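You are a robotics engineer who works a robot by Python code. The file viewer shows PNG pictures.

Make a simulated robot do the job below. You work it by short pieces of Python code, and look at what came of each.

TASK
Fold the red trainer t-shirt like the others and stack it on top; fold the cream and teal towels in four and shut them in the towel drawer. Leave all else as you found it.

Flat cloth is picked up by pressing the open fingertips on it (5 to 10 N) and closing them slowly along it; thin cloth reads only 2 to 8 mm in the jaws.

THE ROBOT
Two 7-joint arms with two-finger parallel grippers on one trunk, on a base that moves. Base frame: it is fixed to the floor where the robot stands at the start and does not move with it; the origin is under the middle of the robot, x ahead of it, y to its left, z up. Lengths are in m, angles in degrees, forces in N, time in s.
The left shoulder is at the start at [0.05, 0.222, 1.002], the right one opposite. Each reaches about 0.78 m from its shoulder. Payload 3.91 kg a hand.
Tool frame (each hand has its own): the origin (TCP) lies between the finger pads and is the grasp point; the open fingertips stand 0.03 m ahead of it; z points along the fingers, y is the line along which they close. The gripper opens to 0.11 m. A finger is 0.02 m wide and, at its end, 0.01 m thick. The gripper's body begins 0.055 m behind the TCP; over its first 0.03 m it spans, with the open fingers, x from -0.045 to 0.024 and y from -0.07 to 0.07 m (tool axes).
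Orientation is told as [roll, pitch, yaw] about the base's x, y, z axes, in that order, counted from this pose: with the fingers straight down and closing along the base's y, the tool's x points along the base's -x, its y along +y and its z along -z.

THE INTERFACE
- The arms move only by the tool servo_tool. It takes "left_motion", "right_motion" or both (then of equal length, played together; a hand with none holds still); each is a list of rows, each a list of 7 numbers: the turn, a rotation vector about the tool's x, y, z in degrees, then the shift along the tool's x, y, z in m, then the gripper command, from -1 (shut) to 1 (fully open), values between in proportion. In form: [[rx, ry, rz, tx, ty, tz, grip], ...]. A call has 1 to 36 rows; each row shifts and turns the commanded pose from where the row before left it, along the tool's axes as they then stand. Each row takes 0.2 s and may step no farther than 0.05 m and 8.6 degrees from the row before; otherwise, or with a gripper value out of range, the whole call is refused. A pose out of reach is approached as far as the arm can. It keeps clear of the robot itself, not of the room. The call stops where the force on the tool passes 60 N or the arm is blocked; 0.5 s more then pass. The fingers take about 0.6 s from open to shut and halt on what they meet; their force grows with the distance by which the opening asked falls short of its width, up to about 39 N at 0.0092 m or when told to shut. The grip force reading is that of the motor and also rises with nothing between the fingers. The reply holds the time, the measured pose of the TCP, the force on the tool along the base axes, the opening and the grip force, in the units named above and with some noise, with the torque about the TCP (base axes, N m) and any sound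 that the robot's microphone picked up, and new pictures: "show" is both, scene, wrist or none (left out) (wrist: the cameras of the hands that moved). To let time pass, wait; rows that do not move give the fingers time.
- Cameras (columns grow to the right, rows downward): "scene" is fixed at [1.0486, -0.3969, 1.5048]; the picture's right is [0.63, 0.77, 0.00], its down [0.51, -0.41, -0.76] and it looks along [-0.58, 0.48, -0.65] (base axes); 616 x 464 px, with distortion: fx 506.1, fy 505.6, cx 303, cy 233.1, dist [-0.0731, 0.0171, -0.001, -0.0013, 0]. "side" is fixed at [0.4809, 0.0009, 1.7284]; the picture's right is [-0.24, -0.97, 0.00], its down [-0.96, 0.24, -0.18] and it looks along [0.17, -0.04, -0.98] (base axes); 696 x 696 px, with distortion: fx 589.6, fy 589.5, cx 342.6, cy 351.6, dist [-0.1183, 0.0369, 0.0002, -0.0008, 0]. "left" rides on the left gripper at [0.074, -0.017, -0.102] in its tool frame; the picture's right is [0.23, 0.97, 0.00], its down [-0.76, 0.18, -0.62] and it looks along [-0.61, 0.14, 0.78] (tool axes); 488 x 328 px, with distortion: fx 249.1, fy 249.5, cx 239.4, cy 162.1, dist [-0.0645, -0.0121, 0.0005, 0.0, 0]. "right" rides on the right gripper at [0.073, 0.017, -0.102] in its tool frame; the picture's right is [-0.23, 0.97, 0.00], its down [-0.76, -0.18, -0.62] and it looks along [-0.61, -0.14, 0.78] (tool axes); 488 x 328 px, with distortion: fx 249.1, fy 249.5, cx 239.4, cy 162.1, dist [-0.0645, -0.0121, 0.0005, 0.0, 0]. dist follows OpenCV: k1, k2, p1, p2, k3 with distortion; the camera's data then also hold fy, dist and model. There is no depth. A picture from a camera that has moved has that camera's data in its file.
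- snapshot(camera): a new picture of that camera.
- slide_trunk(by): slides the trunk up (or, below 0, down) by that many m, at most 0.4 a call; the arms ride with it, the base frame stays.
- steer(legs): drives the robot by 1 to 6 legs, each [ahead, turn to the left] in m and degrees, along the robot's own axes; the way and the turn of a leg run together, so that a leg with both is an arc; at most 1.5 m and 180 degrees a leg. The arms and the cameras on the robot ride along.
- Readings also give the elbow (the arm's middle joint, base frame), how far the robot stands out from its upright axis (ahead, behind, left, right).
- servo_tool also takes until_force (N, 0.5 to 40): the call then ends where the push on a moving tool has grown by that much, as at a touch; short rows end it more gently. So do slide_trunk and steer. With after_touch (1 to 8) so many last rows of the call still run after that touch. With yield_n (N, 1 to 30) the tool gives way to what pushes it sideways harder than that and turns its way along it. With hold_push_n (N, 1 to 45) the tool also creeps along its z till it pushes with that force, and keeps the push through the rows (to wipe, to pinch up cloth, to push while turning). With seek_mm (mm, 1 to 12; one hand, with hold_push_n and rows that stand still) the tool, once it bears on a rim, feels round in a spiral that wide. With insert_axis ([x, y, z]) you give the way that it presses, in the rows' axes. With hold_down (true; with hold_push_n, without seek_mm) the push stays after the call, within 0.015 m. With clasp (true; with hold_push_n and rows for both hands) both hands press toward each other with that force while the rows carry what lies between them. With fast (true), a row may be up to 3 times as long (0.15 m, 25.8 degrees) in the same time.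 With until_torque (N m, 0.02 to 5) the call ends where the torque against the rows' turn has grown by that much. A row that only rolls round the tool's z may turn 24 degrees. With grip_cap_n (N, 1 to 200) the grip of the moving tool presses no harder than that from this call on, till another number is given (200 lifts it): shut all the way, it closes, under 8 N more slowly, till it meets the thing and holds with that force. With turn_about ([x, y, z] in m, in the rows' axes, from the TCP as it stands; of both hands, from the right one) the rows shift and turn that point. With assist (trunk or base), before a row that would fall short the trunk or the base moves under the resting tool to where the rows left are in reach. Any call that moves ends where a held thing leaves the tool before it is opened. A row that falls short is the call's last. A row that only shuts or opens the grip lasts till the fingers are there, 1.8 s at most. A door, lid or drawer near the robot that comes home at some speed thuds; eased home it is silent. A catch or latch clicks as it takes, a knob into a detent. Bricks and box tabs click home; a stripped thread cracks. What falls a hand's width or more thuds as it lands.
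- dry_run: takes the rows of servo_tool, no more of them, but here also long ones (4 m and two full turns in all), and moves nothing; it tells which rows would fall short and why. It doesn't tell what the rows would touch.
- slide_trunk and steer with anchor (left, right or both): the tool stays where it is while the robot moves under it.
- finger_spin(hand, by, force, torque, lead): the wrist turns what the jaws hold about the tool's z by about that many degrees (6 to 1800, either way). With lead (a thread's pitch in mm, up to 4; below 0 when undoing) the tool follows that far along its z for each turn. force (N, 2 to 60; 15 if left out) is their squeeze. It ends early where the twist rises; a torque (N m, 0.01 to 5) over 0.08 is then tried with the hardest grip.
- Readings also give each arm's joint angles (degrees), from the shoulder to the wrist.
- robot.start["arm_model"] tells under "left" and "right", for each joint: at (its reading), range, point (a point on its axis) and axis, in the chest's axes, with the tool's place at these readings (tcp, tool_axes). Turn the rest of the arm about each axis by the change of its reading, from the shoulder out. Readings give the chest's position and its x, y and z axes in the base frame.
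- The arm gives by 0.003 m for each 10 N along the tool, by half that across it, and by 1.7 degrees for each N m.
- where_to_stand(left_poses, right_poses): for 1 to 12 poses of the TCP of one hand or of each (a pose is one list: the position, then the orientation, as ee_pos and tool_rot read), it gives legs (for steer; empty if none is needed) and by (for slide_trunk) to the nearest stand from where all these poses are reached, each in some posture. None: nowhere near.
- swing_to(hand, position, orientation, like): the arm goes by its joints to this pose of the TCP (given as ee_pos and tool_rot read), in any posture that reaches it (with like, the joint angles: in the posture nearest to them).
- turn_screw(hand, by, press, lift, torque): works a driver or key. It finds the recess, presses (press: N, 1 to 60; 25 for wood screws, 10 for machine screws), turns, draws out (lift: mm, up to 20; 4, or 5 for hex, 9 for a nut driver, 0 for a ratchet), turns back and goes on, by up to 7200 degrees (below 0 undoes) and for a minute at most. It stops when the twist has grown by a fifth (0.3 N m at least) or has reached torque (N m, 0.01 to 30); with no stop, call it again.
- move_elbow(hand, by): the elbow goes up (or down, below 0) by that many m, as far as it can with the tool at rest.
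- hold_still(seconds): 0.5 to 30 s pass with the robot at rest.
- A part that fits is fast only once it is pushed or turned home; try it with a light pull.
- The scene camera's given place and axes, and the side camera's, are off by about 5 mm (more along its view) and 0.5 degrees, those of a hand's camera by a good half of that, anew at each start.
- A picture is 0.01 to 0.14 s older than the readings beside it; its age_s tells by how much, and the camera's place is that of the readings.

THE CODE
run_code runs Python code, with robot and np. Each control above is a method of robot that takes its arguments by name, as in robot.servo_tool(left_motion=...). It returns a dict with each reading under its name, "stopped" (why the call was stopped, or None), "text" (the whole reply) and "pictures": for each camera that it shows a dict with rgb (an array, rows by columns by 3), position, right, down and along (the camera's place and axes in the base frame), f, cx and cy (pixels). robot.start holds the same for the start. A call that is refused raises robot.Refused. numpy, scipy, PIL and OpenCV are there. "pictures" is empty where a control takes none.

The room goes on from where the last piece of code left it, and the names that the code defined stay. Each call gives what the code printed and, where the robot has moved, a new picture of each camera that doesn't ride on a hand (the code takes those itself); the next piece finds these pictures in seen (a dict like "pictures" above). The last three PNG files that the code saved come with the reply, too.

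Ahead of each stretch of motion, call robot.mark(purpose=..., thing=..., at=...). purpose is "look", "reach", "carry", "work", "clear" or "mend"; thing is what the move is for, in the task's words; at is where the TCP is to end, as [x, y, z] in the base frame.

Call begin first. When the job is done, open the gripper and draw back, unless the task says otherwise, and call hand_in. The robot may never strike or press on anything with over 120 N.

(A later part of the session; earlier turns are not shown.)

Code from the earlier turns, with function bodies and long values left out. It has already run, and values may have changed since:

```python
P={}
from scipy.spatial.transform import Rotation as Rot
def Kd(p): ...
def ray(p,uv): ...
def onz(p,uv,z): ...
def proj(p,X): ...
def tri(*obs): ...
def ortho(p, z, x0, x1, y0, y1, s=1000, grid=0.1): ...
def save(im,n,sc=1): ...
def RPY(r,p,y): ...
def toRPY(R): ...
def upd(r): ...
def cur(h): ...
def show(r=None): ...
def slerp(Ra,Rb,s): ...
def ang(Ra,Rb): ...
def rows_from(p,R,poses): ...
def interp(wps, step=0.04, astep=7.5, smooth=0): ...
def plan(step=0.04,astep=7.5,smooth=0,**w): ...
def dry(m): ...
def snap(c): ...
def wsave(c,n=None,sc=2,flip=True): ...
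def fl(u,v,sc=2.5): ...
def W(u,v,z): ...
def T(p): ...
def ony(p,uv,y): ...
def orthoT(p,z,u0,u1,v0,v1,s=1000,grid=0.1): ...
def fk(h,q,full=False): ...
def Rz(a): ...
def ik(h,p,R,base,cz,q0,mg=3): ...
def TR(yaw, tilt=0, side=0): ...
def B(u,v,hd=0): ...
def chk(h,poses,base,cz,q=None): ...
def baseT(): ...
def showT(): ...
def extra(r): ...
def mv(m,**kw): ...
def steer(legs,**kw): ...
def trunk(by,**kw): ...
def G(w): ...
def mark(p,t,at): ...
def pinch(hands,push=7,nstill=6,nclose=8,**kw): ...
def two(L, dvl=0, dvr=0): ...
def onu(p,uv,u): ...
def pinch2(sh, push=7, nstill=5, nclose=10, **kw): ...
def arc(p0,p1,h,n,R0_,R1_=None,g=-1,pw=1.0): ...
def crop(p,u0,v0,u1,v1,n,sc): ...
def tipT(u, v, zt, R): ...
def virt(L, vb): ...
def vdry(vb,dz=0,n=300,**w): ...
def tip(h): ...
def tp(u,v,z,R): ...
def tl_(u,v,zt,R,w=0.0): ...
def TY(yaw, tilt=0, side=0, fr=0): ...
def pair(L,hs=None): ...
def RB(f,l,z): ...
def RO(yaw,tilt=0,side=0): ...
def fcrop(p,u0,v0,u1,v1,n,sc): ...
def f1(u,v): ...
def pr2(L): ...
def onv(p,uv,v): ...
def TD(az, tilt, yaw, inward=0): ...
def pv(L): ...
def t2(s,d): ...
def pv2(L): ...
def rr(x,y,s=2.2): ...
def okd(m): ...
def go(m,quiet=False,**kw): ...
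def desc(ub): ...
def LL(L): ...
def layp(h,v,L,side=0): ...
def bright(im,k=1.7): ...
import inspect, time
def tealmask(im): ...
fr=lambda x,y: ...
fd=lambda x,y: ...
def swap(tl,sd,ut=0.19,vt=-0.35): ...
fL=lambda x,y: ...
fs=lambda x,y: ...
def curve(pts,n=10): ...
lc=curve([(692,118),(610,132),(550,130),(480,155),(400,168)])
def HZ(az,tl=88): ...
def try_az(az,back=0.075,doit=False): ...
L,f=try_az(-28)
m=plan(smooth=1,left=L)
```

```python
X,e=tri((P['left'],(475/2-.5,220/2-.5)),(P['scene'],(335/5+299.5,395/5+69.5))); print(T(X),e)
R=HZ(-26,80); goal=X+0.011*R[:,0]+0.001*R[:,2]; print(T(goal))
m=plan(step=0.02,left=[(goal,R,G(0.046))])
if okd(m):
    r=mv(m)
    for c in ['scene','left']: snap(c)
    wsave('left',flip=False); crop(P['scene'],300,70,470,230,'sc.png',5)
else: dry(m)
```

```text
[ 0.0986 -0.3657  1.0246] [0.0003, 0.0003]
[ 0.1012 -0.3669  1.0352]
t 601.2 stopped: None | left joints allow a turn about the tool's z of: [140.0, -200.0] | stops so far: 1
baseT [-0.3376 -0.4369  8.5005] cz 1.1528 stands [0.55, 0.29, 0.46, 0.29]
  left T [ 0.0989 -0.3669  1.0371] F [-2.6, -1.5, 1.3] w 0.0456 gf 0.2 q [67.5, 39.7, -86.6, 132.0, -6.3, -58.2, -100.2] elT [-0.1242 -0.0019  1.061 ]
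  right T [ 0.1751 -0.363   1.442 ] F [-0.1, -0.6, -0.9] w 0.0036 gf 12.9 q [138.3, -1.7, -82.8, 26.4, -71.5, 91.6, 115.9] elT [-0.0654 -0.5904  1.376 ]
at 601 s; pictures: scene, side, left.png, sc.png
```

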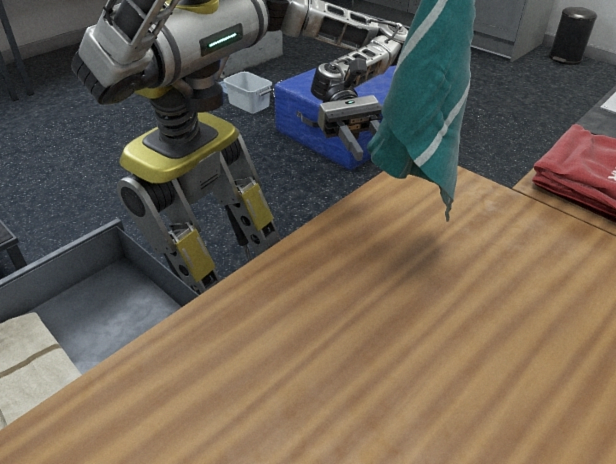

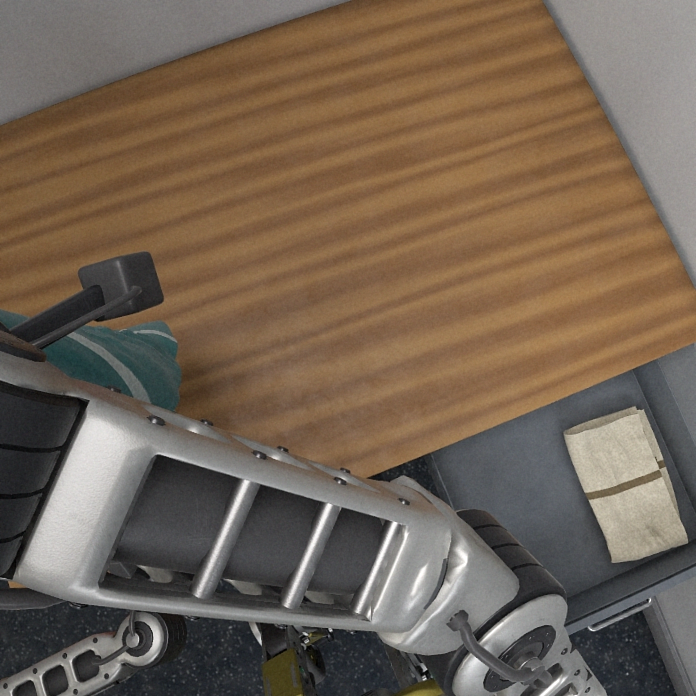

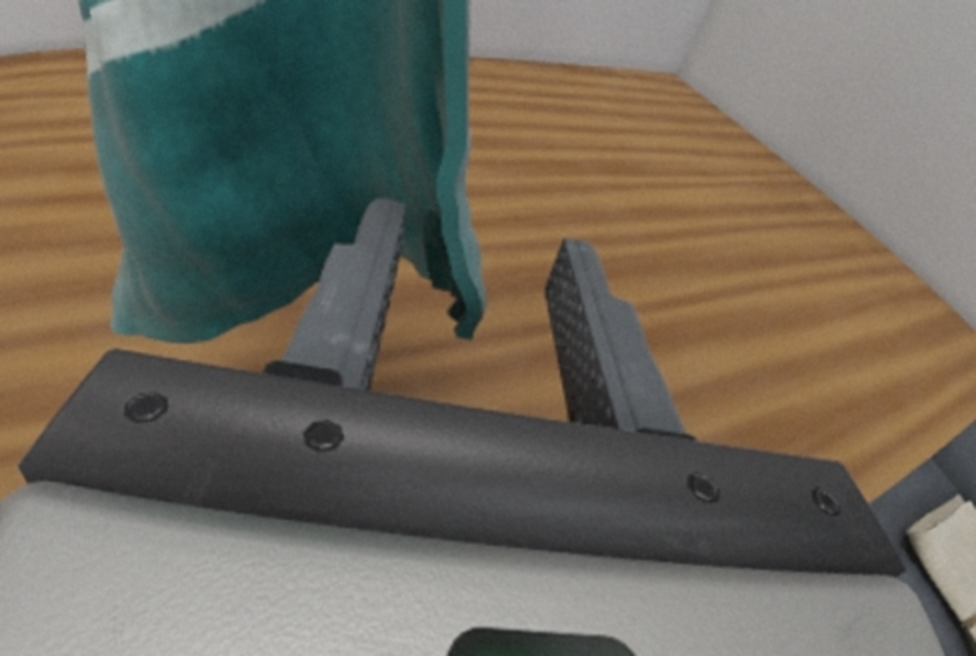

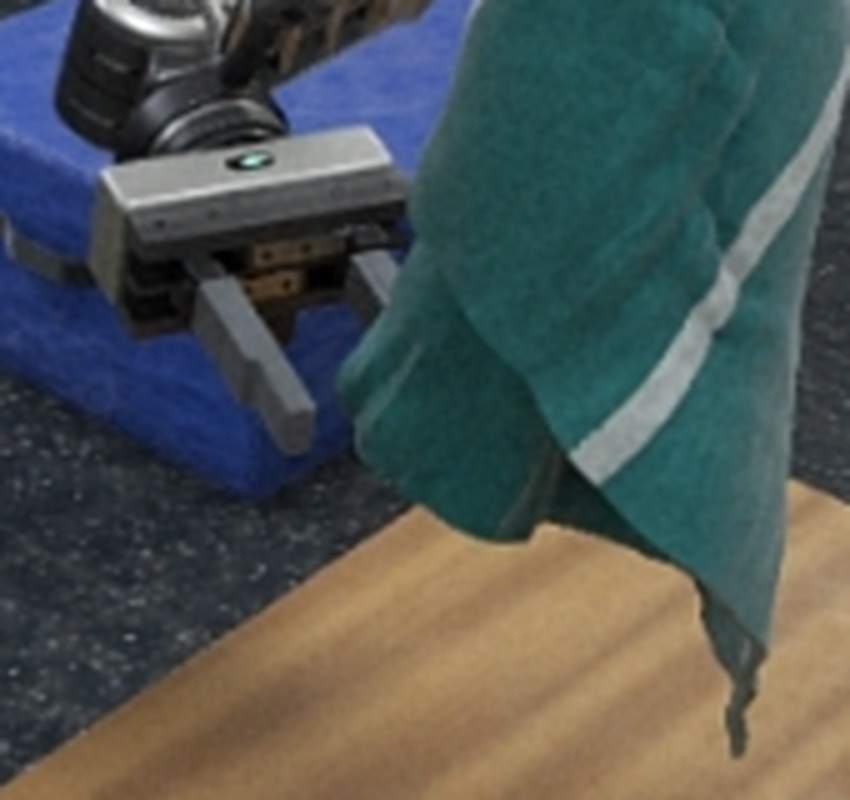

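```python
r=mv({'left_motion':[[0,0,0,0,0,0,-1]]*3})
snap('left'); wsave('left',flip=False)
print(T(tip('left')),T(tip('right')),np.linalg.norm(cur('left')[0]-cur('right')[0]))
```

```text
t 602.5 stopped: None | left joints allow a turn about the tool's z of: [140.0, -200.0] | stops so far: 1
baseT [-0.3376 -0.4369  8.5005] cz 1.1528 stands [0.55, 0.29, 0.46, 0.29]
  left T [ 0.0985 -0.3667  1.036 ] F [-1.7, -1.4, 0.6] w 0.0029 gf 38.4 q [67.3, 39.8, -86.7, 132.0, -6.6, -58.1, -100.1] elT [-0.1242 -0.0019  1.061 ]
  right T [ 0.1751 -0.363   1.442 ] F [0.0, -0.6, -1.1] w 0.0036 gf 13.0 q [138.3, -1.7, -82.8, 26.4, -71.5, 91.6, 115.9] elT [-0.0654 -0.5904  1.376 ]
[ 0.1251 -0.3797  1.0307] [ 0.19   -0.3492  1.4199] 0.41316491864629545
at 603 s; pictures: scene, side, left.png
```

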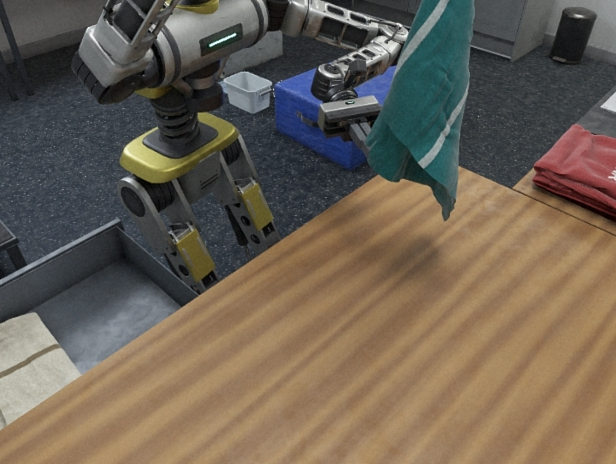

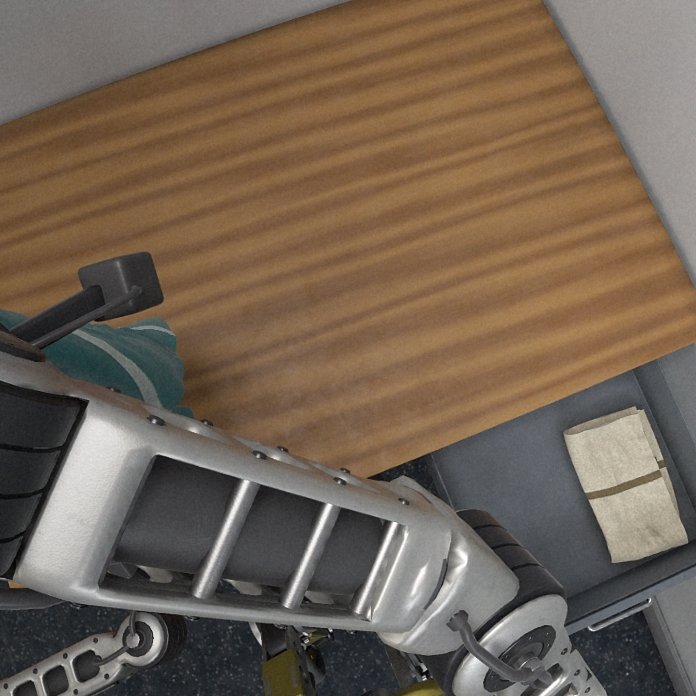

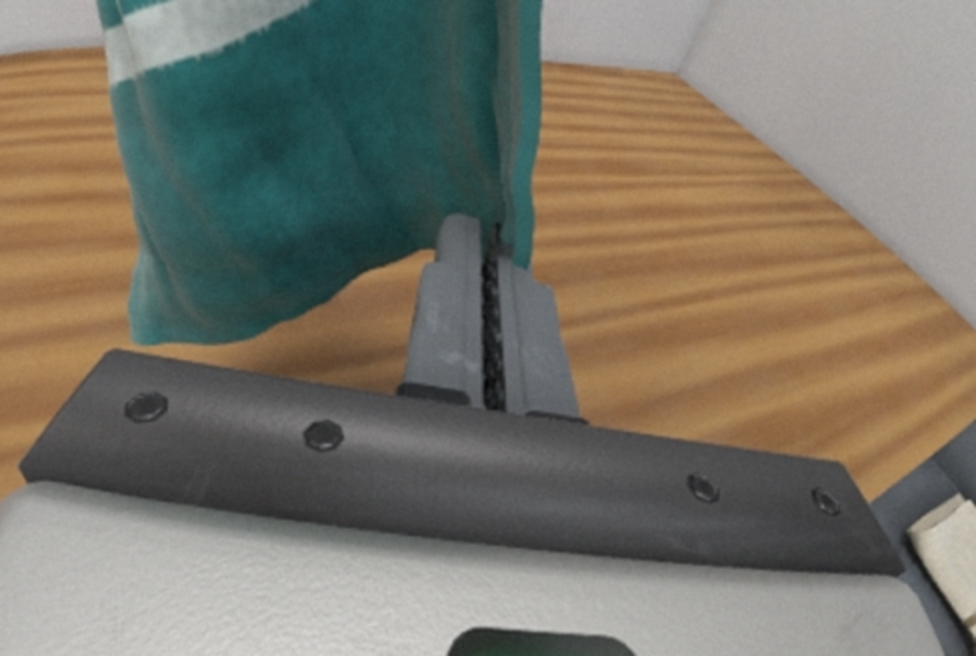

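```python
for c in ['scene','left']: snap(c)
save(bright(np.ascontiguousarray(P['left']['rgb'][70:170,200:310])),'l.png',8); save(bright(np.ascontiguousarray(P['scene']['rgb'][110:190,335:415])),'sc.png',10)
p,R=cur('left')
for q in [(0.01,0,0),(0.01,0,0.03),(-0.01,0,0),(-0.01,0,0.03),(0.01,0,0.015)]:
    print(q,(proj(P['left'],p+R@np.array(q))-[200,70])*8,(proj(P['scene'],p+R@np.array(q))-[335,110])*10)
```

```text
(0.01, 0, 0) [361.5408 521.9237] [323.8756 289.2553]
(0.01, 0, 0.03) [354.0879 299.8032] [395.8646 397.2868]
(-0.01, 0, 0) [289.2339 768.9624] [306.5548 375.3058]
(-0.01, 0, 0.03) [293.273  526.0699] [376.9595 483.2624]
(0.01, 0, 0.015) [357.4901 400.8631] [359.5203 342.7227]
at 605 s; pictures: l.png, sc.png
```

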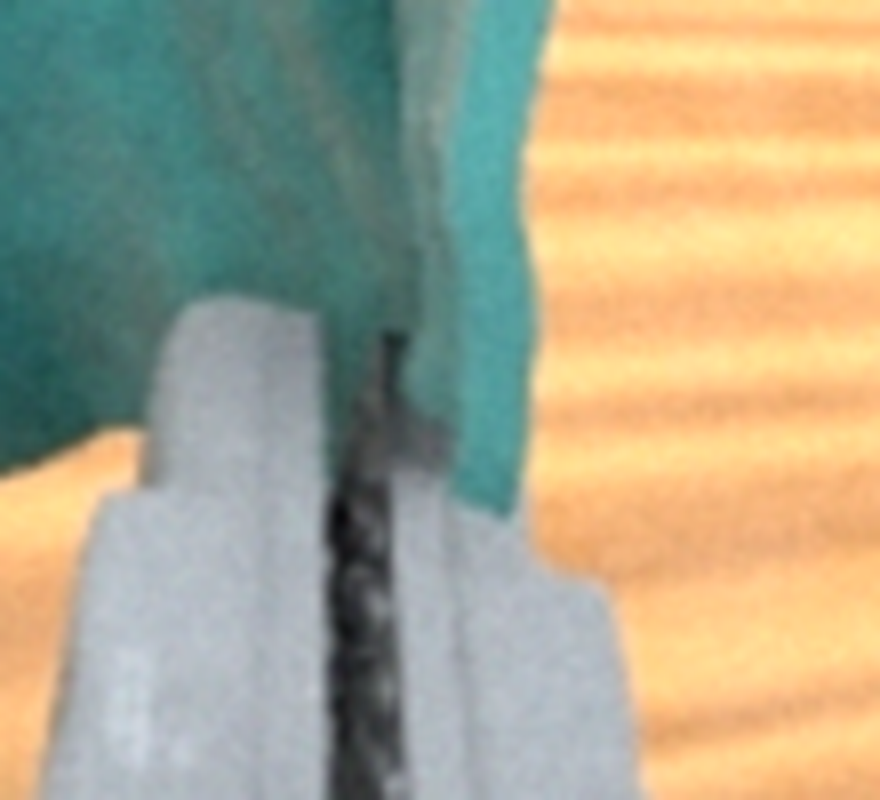

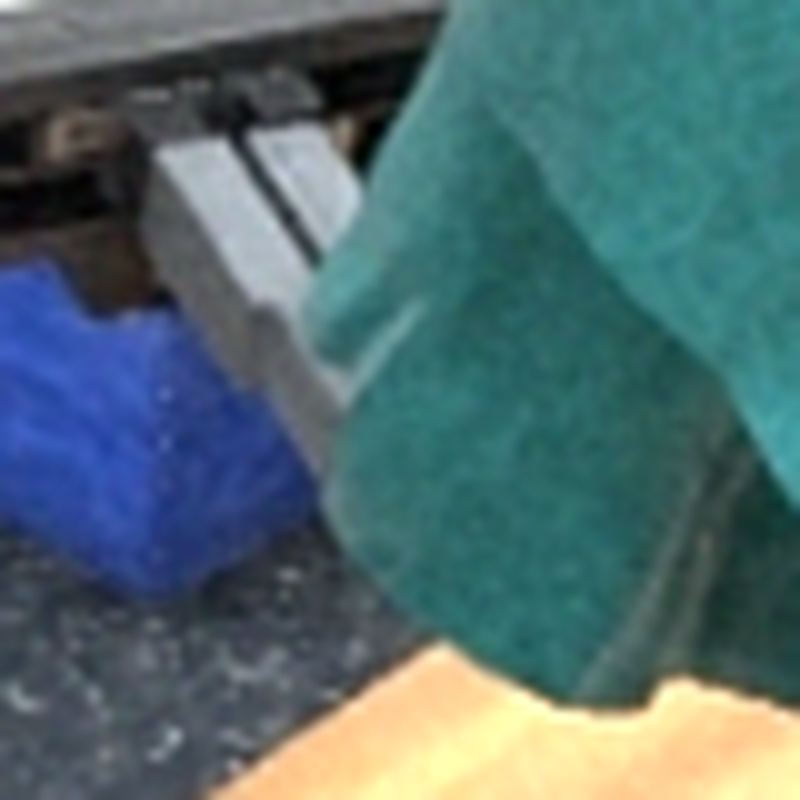

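```python
def rolled(R,a): return R@Rot.from_euler('z',a,degrees=True).as_matrix()
vc=-0.36; u0=0.085
def stretch(sep=0.43,z=1.21,tl=20,inw=10):
    Ra=TR(-90,30,32); Rb=TR(-90,tl,inw)
    Rs=[rolled(slerp(Ra,Rb,s),150*(1-s)) for s in (0.3,0.6,0.85,1)]
    Ls=[HZ(-50,72),HZ(-68,52),TR(90,17,-27),TR(90,tl,-inw)]
    lt=[(0.13,-0.31,1.075),(0.125,-0.235,1.13),(0.105,-0.175,1.18),(u0,vc+sep/2,z)]
    rt=[(0.175,-0.43,1.41),(0.15,-0.51,1.36),(0.115,-0.56,1.28),(u0,vc-sep/2,z)]
    print([round(float(np.linalg.norm(np.array(a)-b)),3) for a,b in zip(lt,rt)])
    return dict(left=[(tp(*a,R),R,-1) for a,R in zip(lt,Ls)],right=[(tp(*a,R),R,-1) for a,R in zip(rt,Rs)])
S=stretch(); m=plan(step=0.03,astep=8,smooth=1,**S); print(len(m['left_motion'])); dry(m)
du=u0-0.135
Z=[(u+du,vc,z,0.455,20,10,-90) for u,z in [(0.135,1.15),(0.135,1.125),(0.15,1.095),(0.21,1.05),(0.28,0.985),(0.34,0.91),(0.33,0.93),(0.29,0.94),(0.24,0.92)]]+[(0.2+du,vc,0.88,0.455,32,10,-90),(0.165+du,vc,0.843,0.455,40,10,-90)]
w=pv(Z)
m2=plan(step=0.12,astep=25,left=S['left']+w['left'],right=S['right']+w['right']); print(len(m2['left_motion'])); dry(m2)
```

```text
[0.359, 0.359, 0.398, 0.43]
24
every row is in reach
18
every row is in reach
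at 605 s; pictures: scene, side
```

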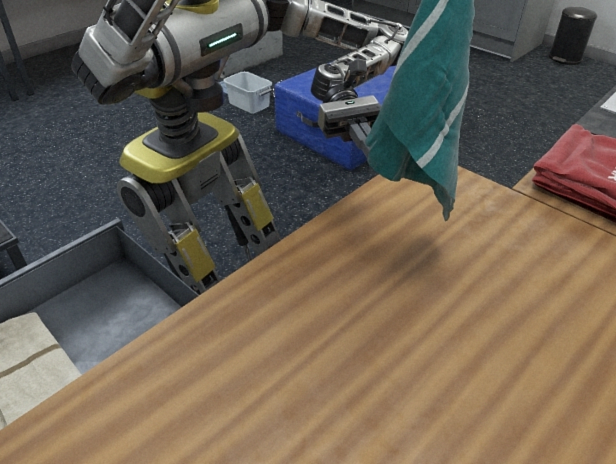

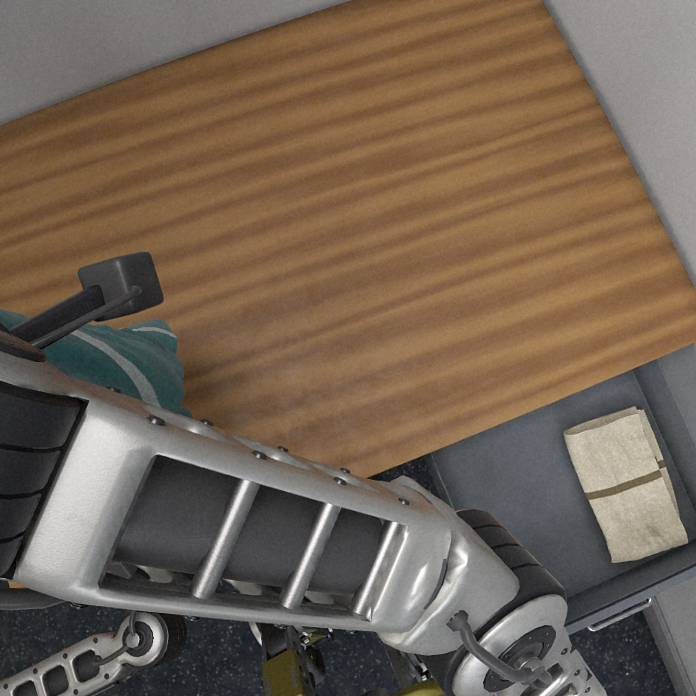

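```python
mark('work','teal towel',S['left'][-1][0]); r=mv(m)
time.sleep(2)
for c in ['left','right']: snap(c)
wsave('left',flip=False); wsave('right',flip=False)
```

```text
t 609.8 stopped: None | left joints allow a turn about the tool's z of: [120.0, -240.0] | right joints allow a turn about the tool's z of: [200.0, -150.0] | stops so far: 1
baseT [-0.3376 -0.4369  8.4005] cz 1.1531 stands [0.49, 0.29, 0.51, 0.51]
  left T [ 0.0741 -0.1402  1.2384] F [-1.6, -1.1, -1.2] w 0.0027 gf 38.7 q [148.0, 48.7, -119.0, 93.1, -55.6, 83.8, -56.8] elT [-0.2324  0.0195  1.326 ]
  right T [ 0.075  -0.58    1.2383] F [0.0, 1.0, -0.3] w 0.0034 gf 12.5 q [126.7, 53.2, -80.4, 108.7, -70.3, 101.8, -18.8] elT [-0.07   -0.8488  1.272 ]
at 612 s; pictures: scene, side, left.png, right.png
```

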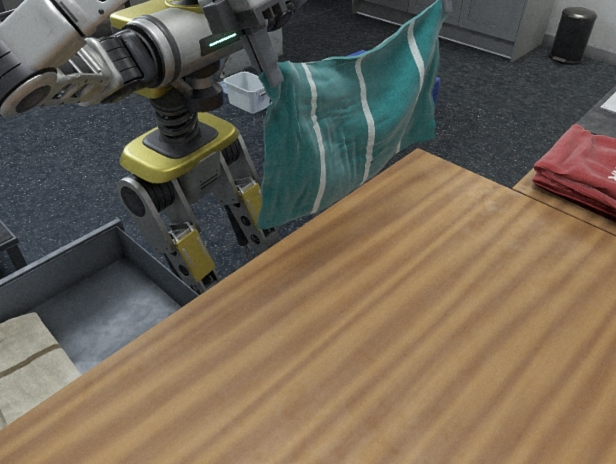

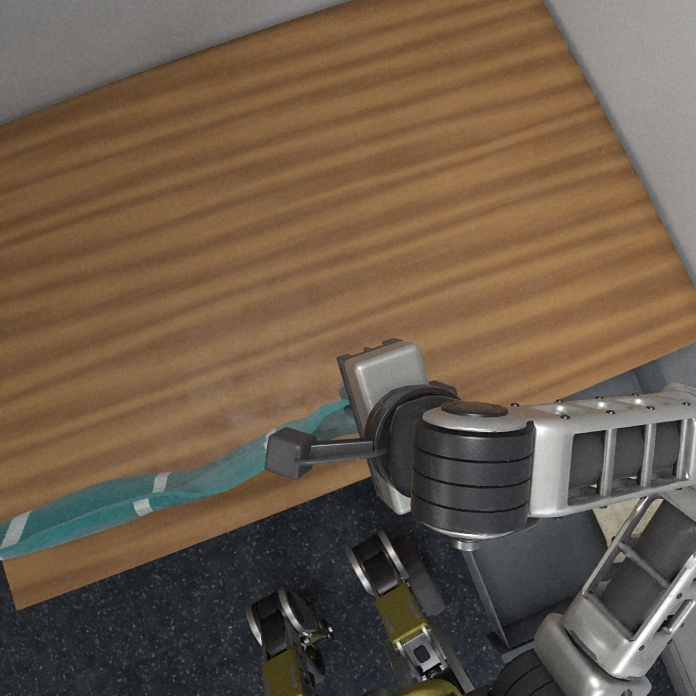

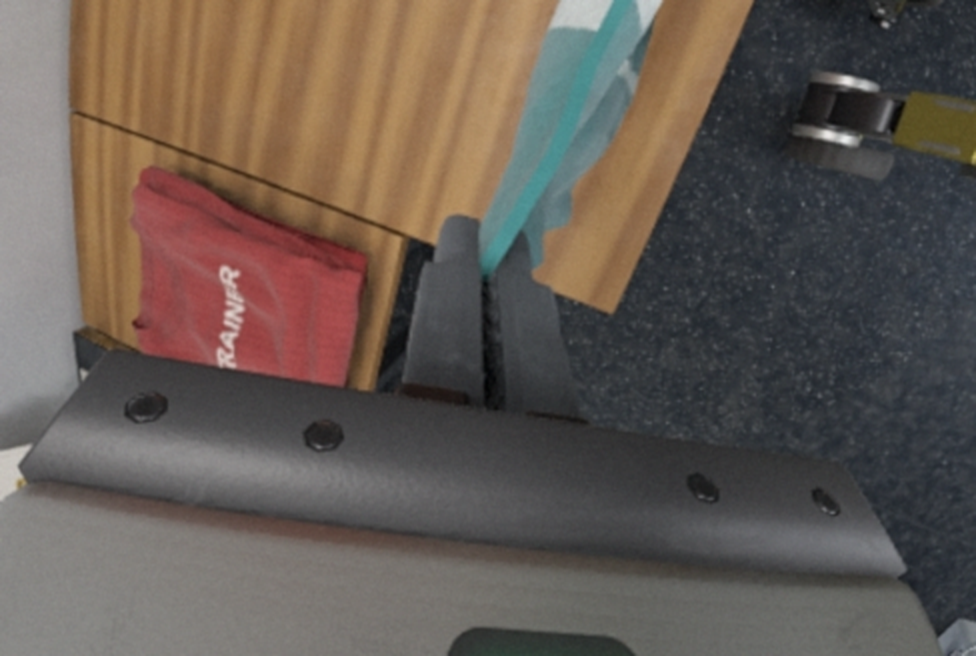

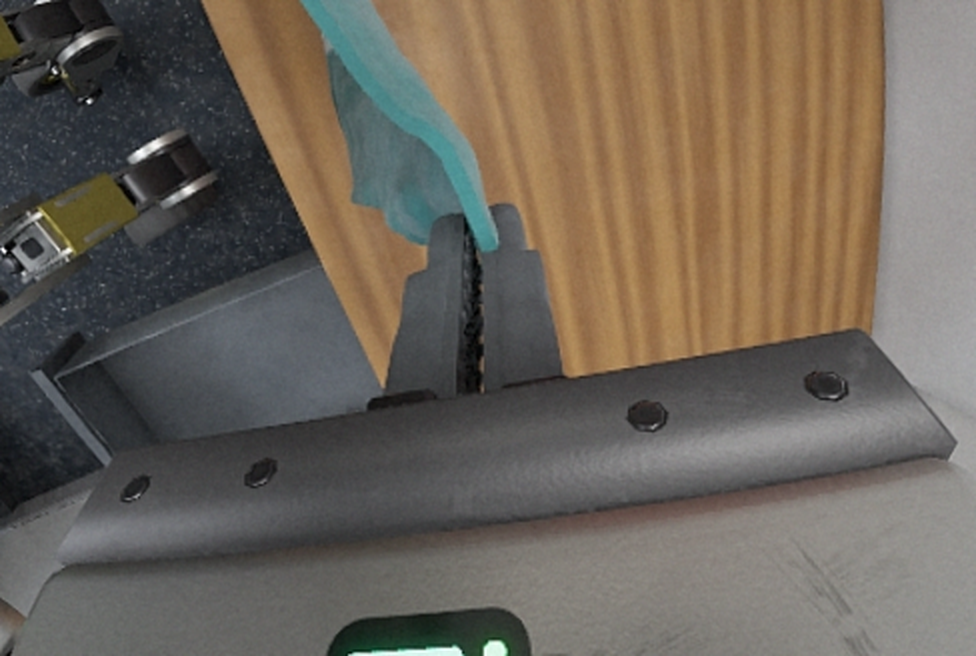

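```python
snap('scene'); snap('side'); crop(P['scene'],230,0,470,250,'sc.png',4)
for q in [(259,226),(318,212),(364,181),(436,141),(283,62),(359,56),(441,2)]:
    print(q,onu(P['scene'],q,0.085))
print(T(tri((P['left'],(267,136)),(P['scene'],(436,141)))[0]), T(tip('left')),T(tip('right')))
```

```text
(259, 226) [ 0.085  -0.6182  0.9876]
(318, 212) [ 0.085  -0.4778  0.9352]
(364, 181) [ 0.085  -0.3444  0.936 ]
(436, 141) [ 0.085  -0.0761  0.9122]
(283, 62) [ 0.085  -0.5558  1.2374]
(359, 56) [ 0.085  -0.389   1.1987]
(441, 2) [ 0.085  -0.1563  1.2347]
[ 0.078  -0.0377  0.895 ] [ 0.0842 -0.145   1.2106] [ 0.0853 -0.5751  1.2105]
at 613 s; pictures: sc.png
```

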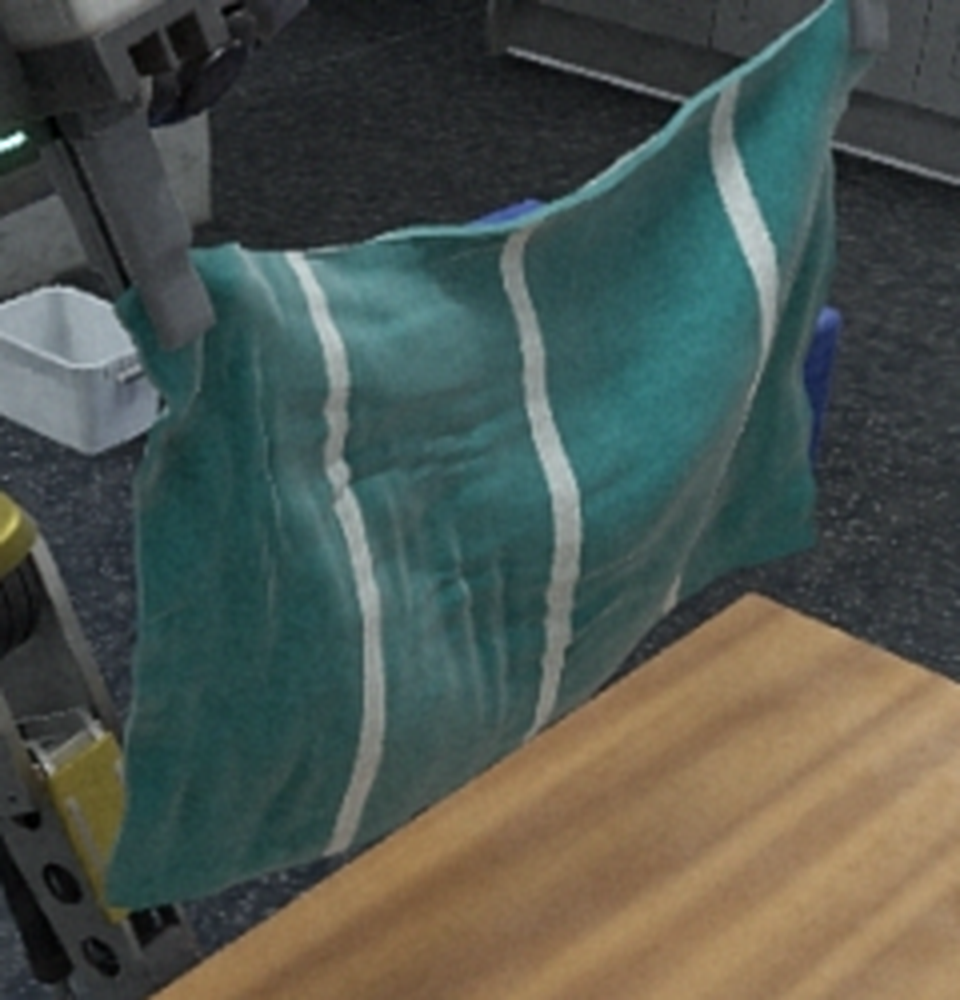

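```python
Z1=[(u+du,vc,z,0.454,20,10,-90) for u,z in [(0.135,1.15),(0.135,1.125),(0.15,1.095),(0.21,1.05),(0.28,0.985),(0.34,0.91)]]
w=pv(Z1); m=plan(step=0.02,smooth=1,**w)
if okd(m):
    mark('work','teal towel',w['left'][-1][0]); r=mv(m)
    for c in ['scene','side','left','right']: snap(c)
    save(orthoT(P['side'],0.826,-0.05,0.45,-0.75,0.0,1200),'o.png'); wsave('left',flip=False); wsave('right',flip=False)
else: dry(m)
```

```text
t 617.9 stopped: None | left joints allow a turn about the tool's z of: [90.0, -260.0] | right joints allow a turn about the tool's z of: [210.0, -130.0] | stops so far: 1
baseT [-0.3376 -0.4369  8.5005] cz 1.1523 stands [0.69, 0.29, 0.4, 0.48]
  left T [ 0.2806 -0.1282  0.9391] F [-1.3, -2.3, -0.7] w 0.0027 gf 38.6 q [97.7, 25.3, -118.8, 50.3, -61.3, 53.5, -79.1] elT [-0.0634 -0.0567  1.18  ]
  right T [ 0.2796 -0.5924  0.9377] F [-0.5, 0.5, 0.7] w 0.0034 gf 12.3 q [89.6, 44.9, -96.7, 80.6, -96.8, 62.0, -42.1] elT [-0.0046 -0.8085  1.148 ]
at 618 s; pictures: scene, side, o.png, left.png, right.png
```

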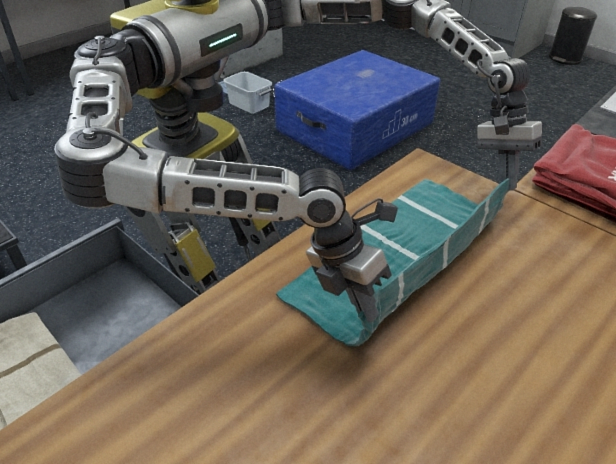

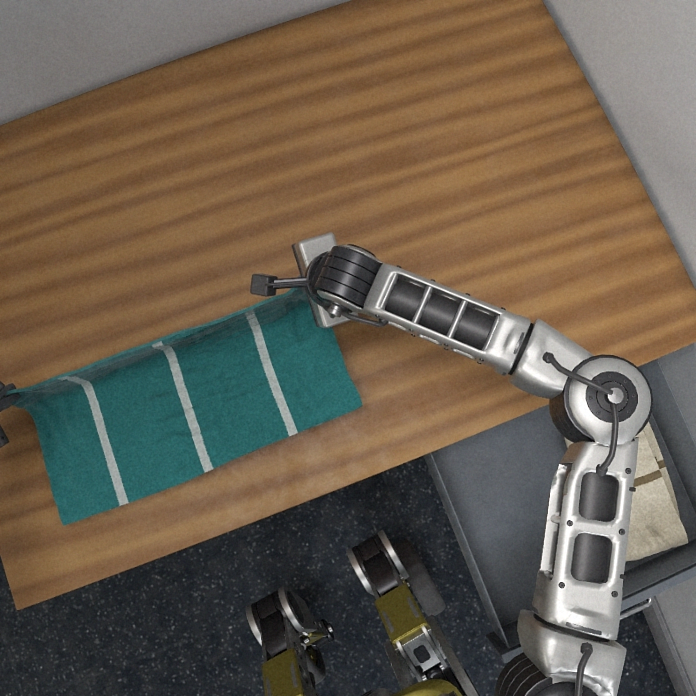

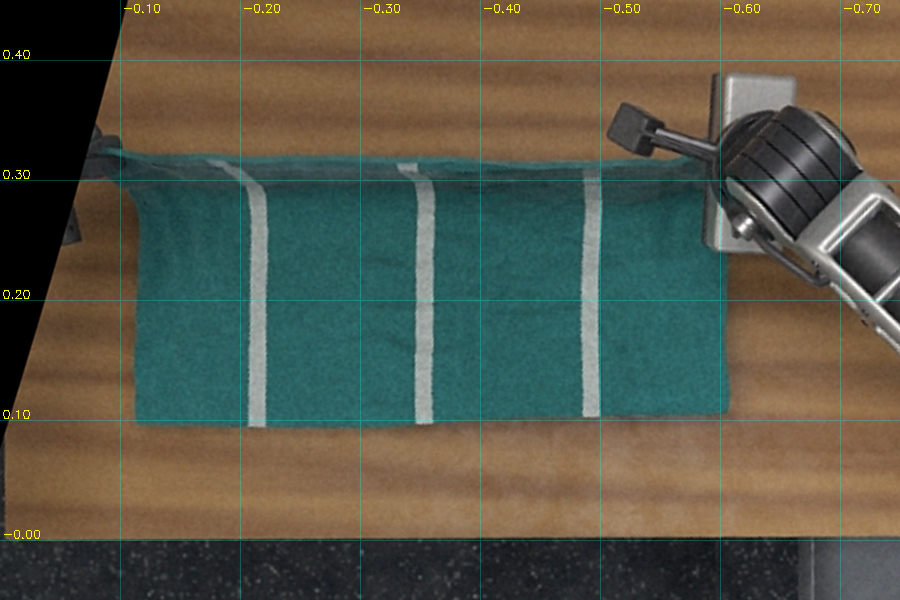

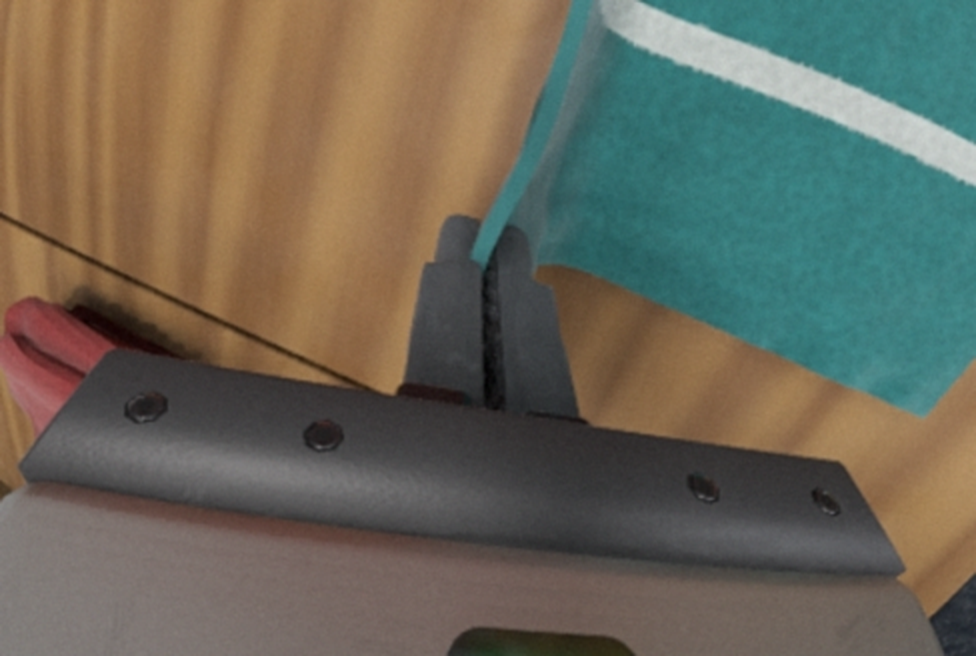

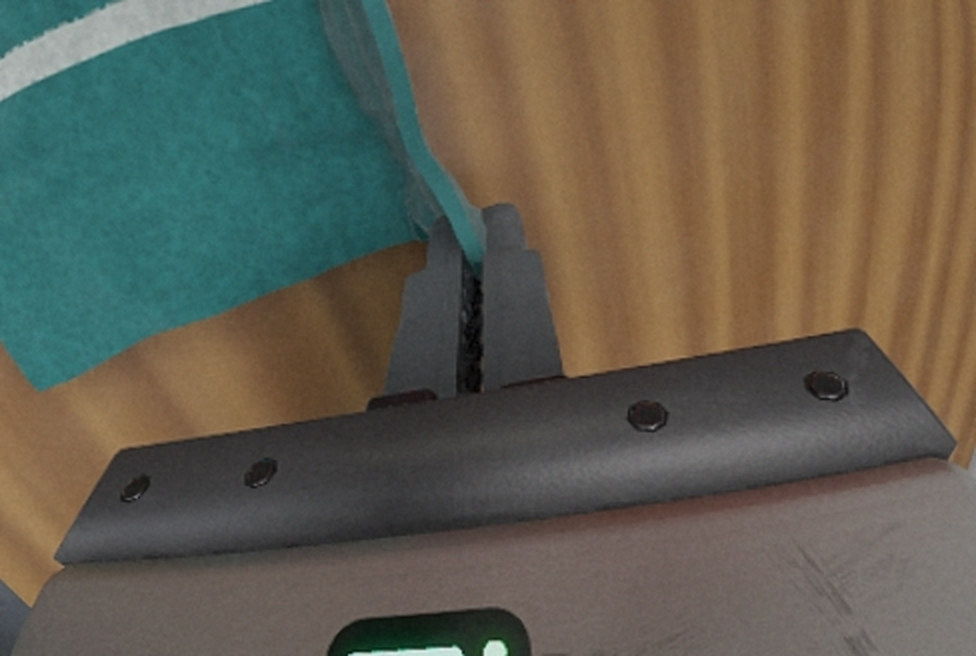

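```python
cL=T(onz(P['left'],(920/2-.5,415/2-.5),0.825)); cR=T(onz(P['right'],(45/2-.5,390/2-.5),0.825)); print(cL,cR)
print(T(onz(P['left'],(540/2,265/2),0.83)),T(onz(P['right'],(425/2,240/2),0.83)))
```

```text
[ 0.0921 -0.108   0.825 ] [ 0.1005 -0.6036  0.825 ]
[ 0.2775 -0.1068  0.83  ] [ 0.2834 -0.6034  0.83  ]
at 618 s; pictures: none, as the robot has not moved
```

```python
vL,vR=-0.129,-0.583
F=[(0.278,vL,0.282,vR,0.93,20,10),(0.236,vL,0.242,vR,0.94,22,10),(0.186,vL,0.194,vR,0.92,27,8),(0.146,vL,0.154,vR,0.88,34,6),(0.111,vL,0.119,vR,0.843,40,5)]
w=pv2(F); m=plan(step=0.02,smooth=1,**w)
if okd(m):
    mark('work','teal towel',w['left'][-1][0]); r=mv(m)
    for c in ['scene','side','left','right']: snap(c)
    save(orthoT(P['side'],0.828,-0.05,0.45,-0.75,0.0,1200),'o.png'); wsave('left',flip=False); wsave('right',flip=False)
else: dry(m)
```

```text
t 621.8 stopped: None | left joints allow a turn about the tool's z of: [180.0, -270.0] | right joints allow a turn about the tool's z of: [190.0, -210.0] | stops so far: 1
baseT [-0.3376 -0.4369  8.4005] cz 1.1532 stands [0.5, 0.29, 0.55, 0.53]
  left T [ 0.0922 -0.1267  0.8657] F [-3.1, -2.9, 0.5] w 0.0027 gf 38.6 q [90.7, 63.1, -121.0, 117.9, -148.4, 40.4, -10.3] elT [-0.209  0.07   1.145]
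  right T [ 0.0999 -0.5847  0.8661] F [0.3, 0.1, 0.2] w 0.0034 gf 11.9 q [76.5, 59.0, -109.6, 131.5, -160.0, 70.7, 12.6] elT [-0.058  -0.8664  1.107 ]
at 622 s; pictures: scene, side, o.png, left.png, right.png
```

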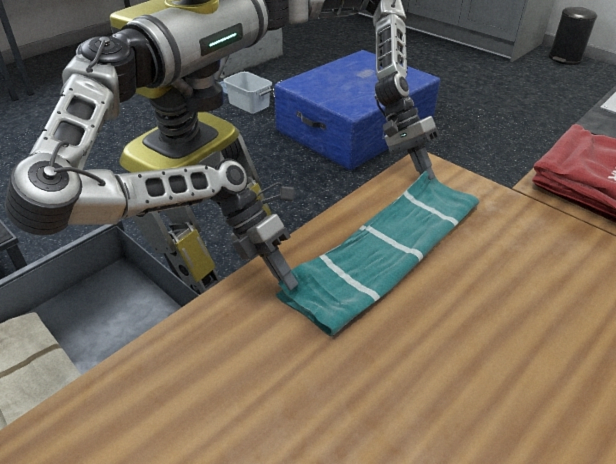

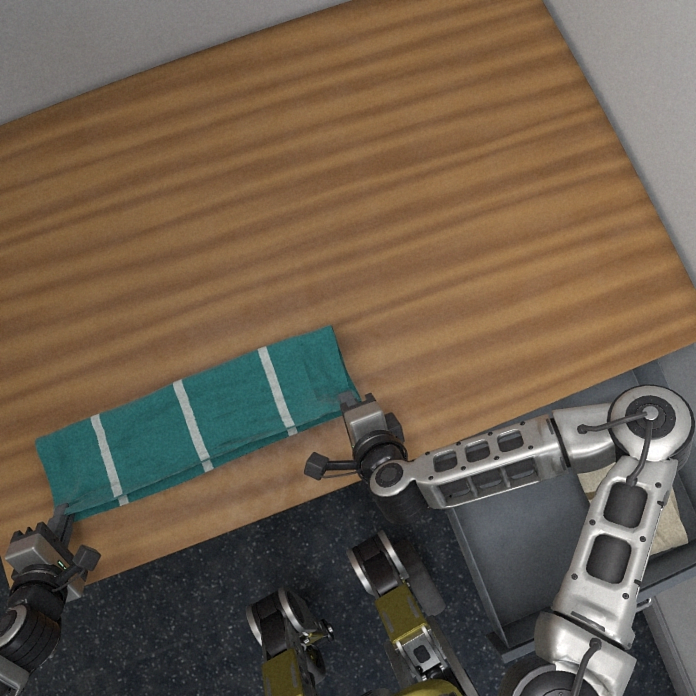

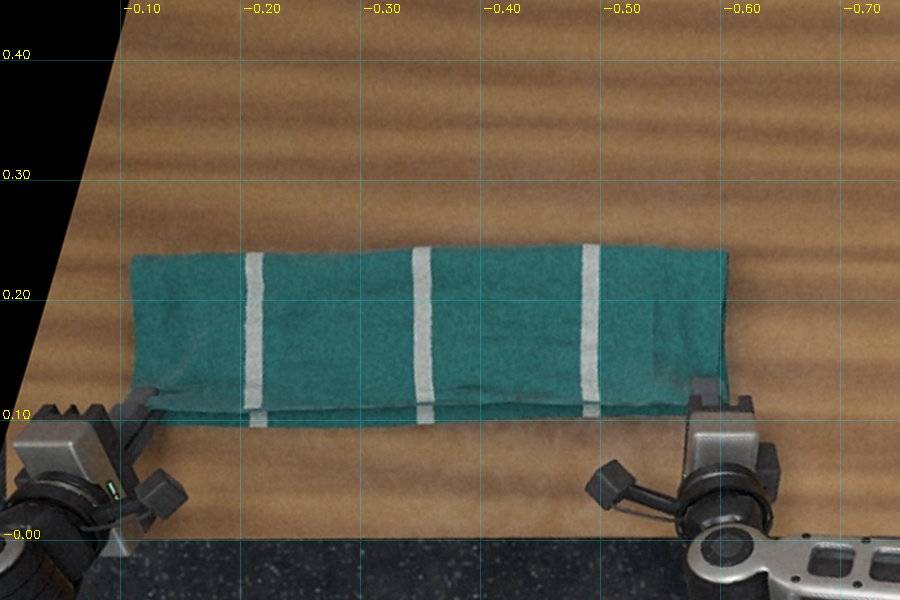

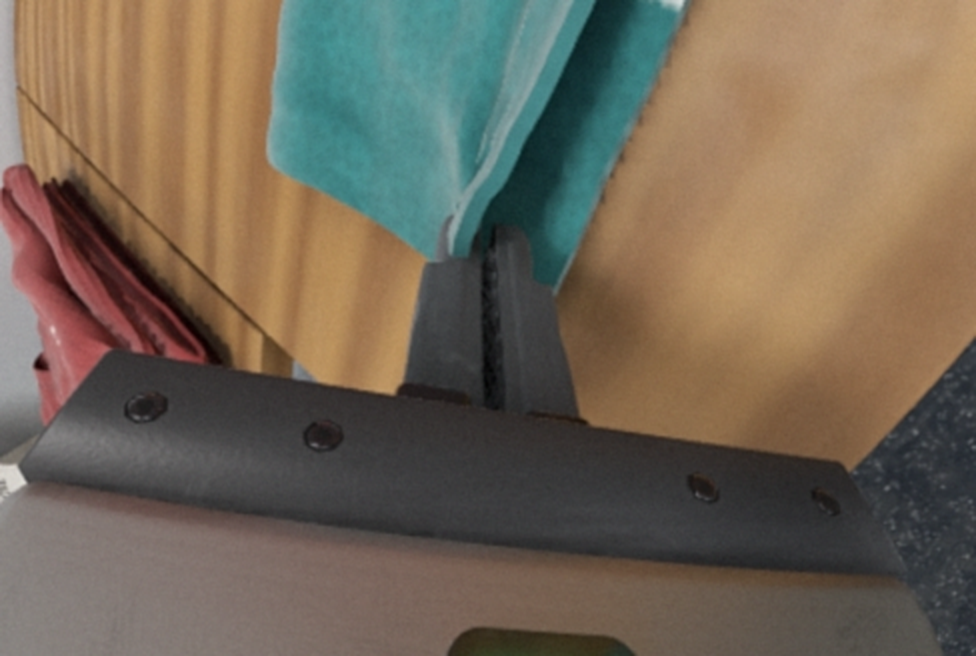

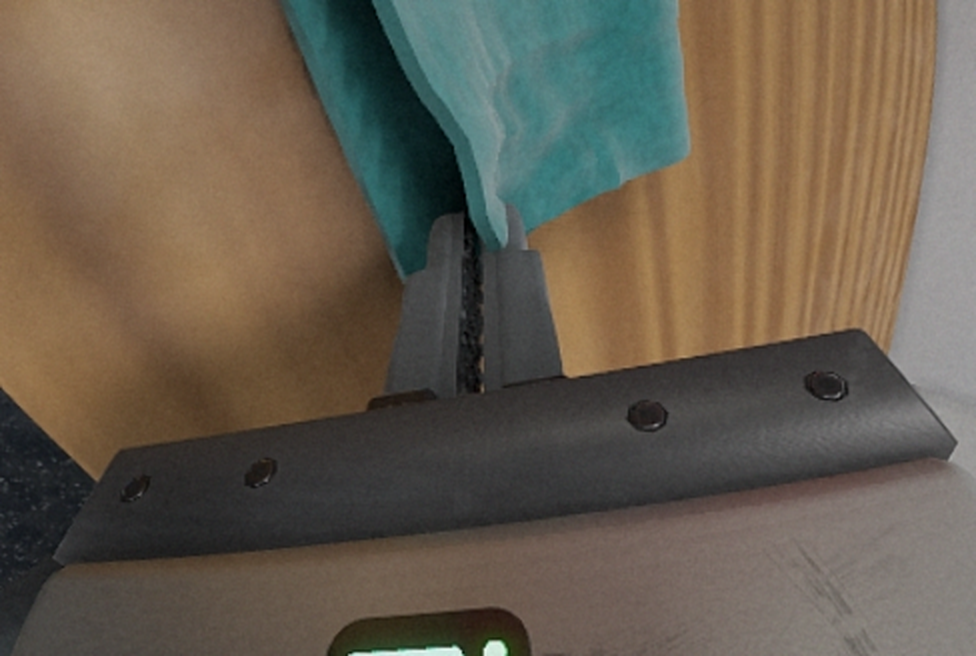

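```python
F=[(0.109,vL,0.117,vR,0.846,40,5,G(0.012)),(0.107,vL,0.115,vR,0.850,40,5,G(0.022)),(0.098,vL+0.002,0.106,vR-0.002,0.854,40,5,G(0.022)),(0.084,vL+0.006,0.092,vR-0.006,0.866,38,5,G(0.024)),(0.075,vL+0.02,0.083,vR-0.02,0.90,30,4,G(0.03)),(0.08,vL+0.03,0.09,vR-0.03,0.93,22,2,G(0.04))]
w=pv2(F); m=plan(step=0.015,**w)
if okd(m):
    mark('clear','teal towel',w['left'][-1][0]); r=mv(m)
    for c in ['scene','side','left','right']: snap(c)
    save(orthoT(P['side'],0.828,-0.05,0.45,-0.75,0.0,1200),'o.png'); wsave('left',flip=False); wsave('right',flip=False)
else: dry(m)
```

```text
t 624.7 stopped: None | left joints allow a turn about the tool's z of: [130.0, -210.0] | right joints allow a turn about the tool's z of: [180.0, -160.0] | stops so far: 1
baseT [-0.3376 -0.4369  8.5005] cz 1.1518 stands [0.49, 0.29, 0.56, 0.55]
  left T [ 0.0681 -0.0979  0.9577] F [-2.2, -1.8, -0.1] w 0.0403 gf 0.1 q [110.4, 66.6, -117.7, 117.6, -101.6, 61.4, -43.9] elT [-0.2306  0.0747  1.19  ]
  right T [ 0.0787 -0.6139  0.9576] F [0.2, 0.7, 0.0] w 0.0405 gf 0.1 q [96.4, 67.5, -101.3, 134.2, -113.1, 77.1, -11.4] elT [-0.0864 -0.8921  1.163 ]
at 625 s; pictures: scene, side, o.png, left.png, right.png
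```

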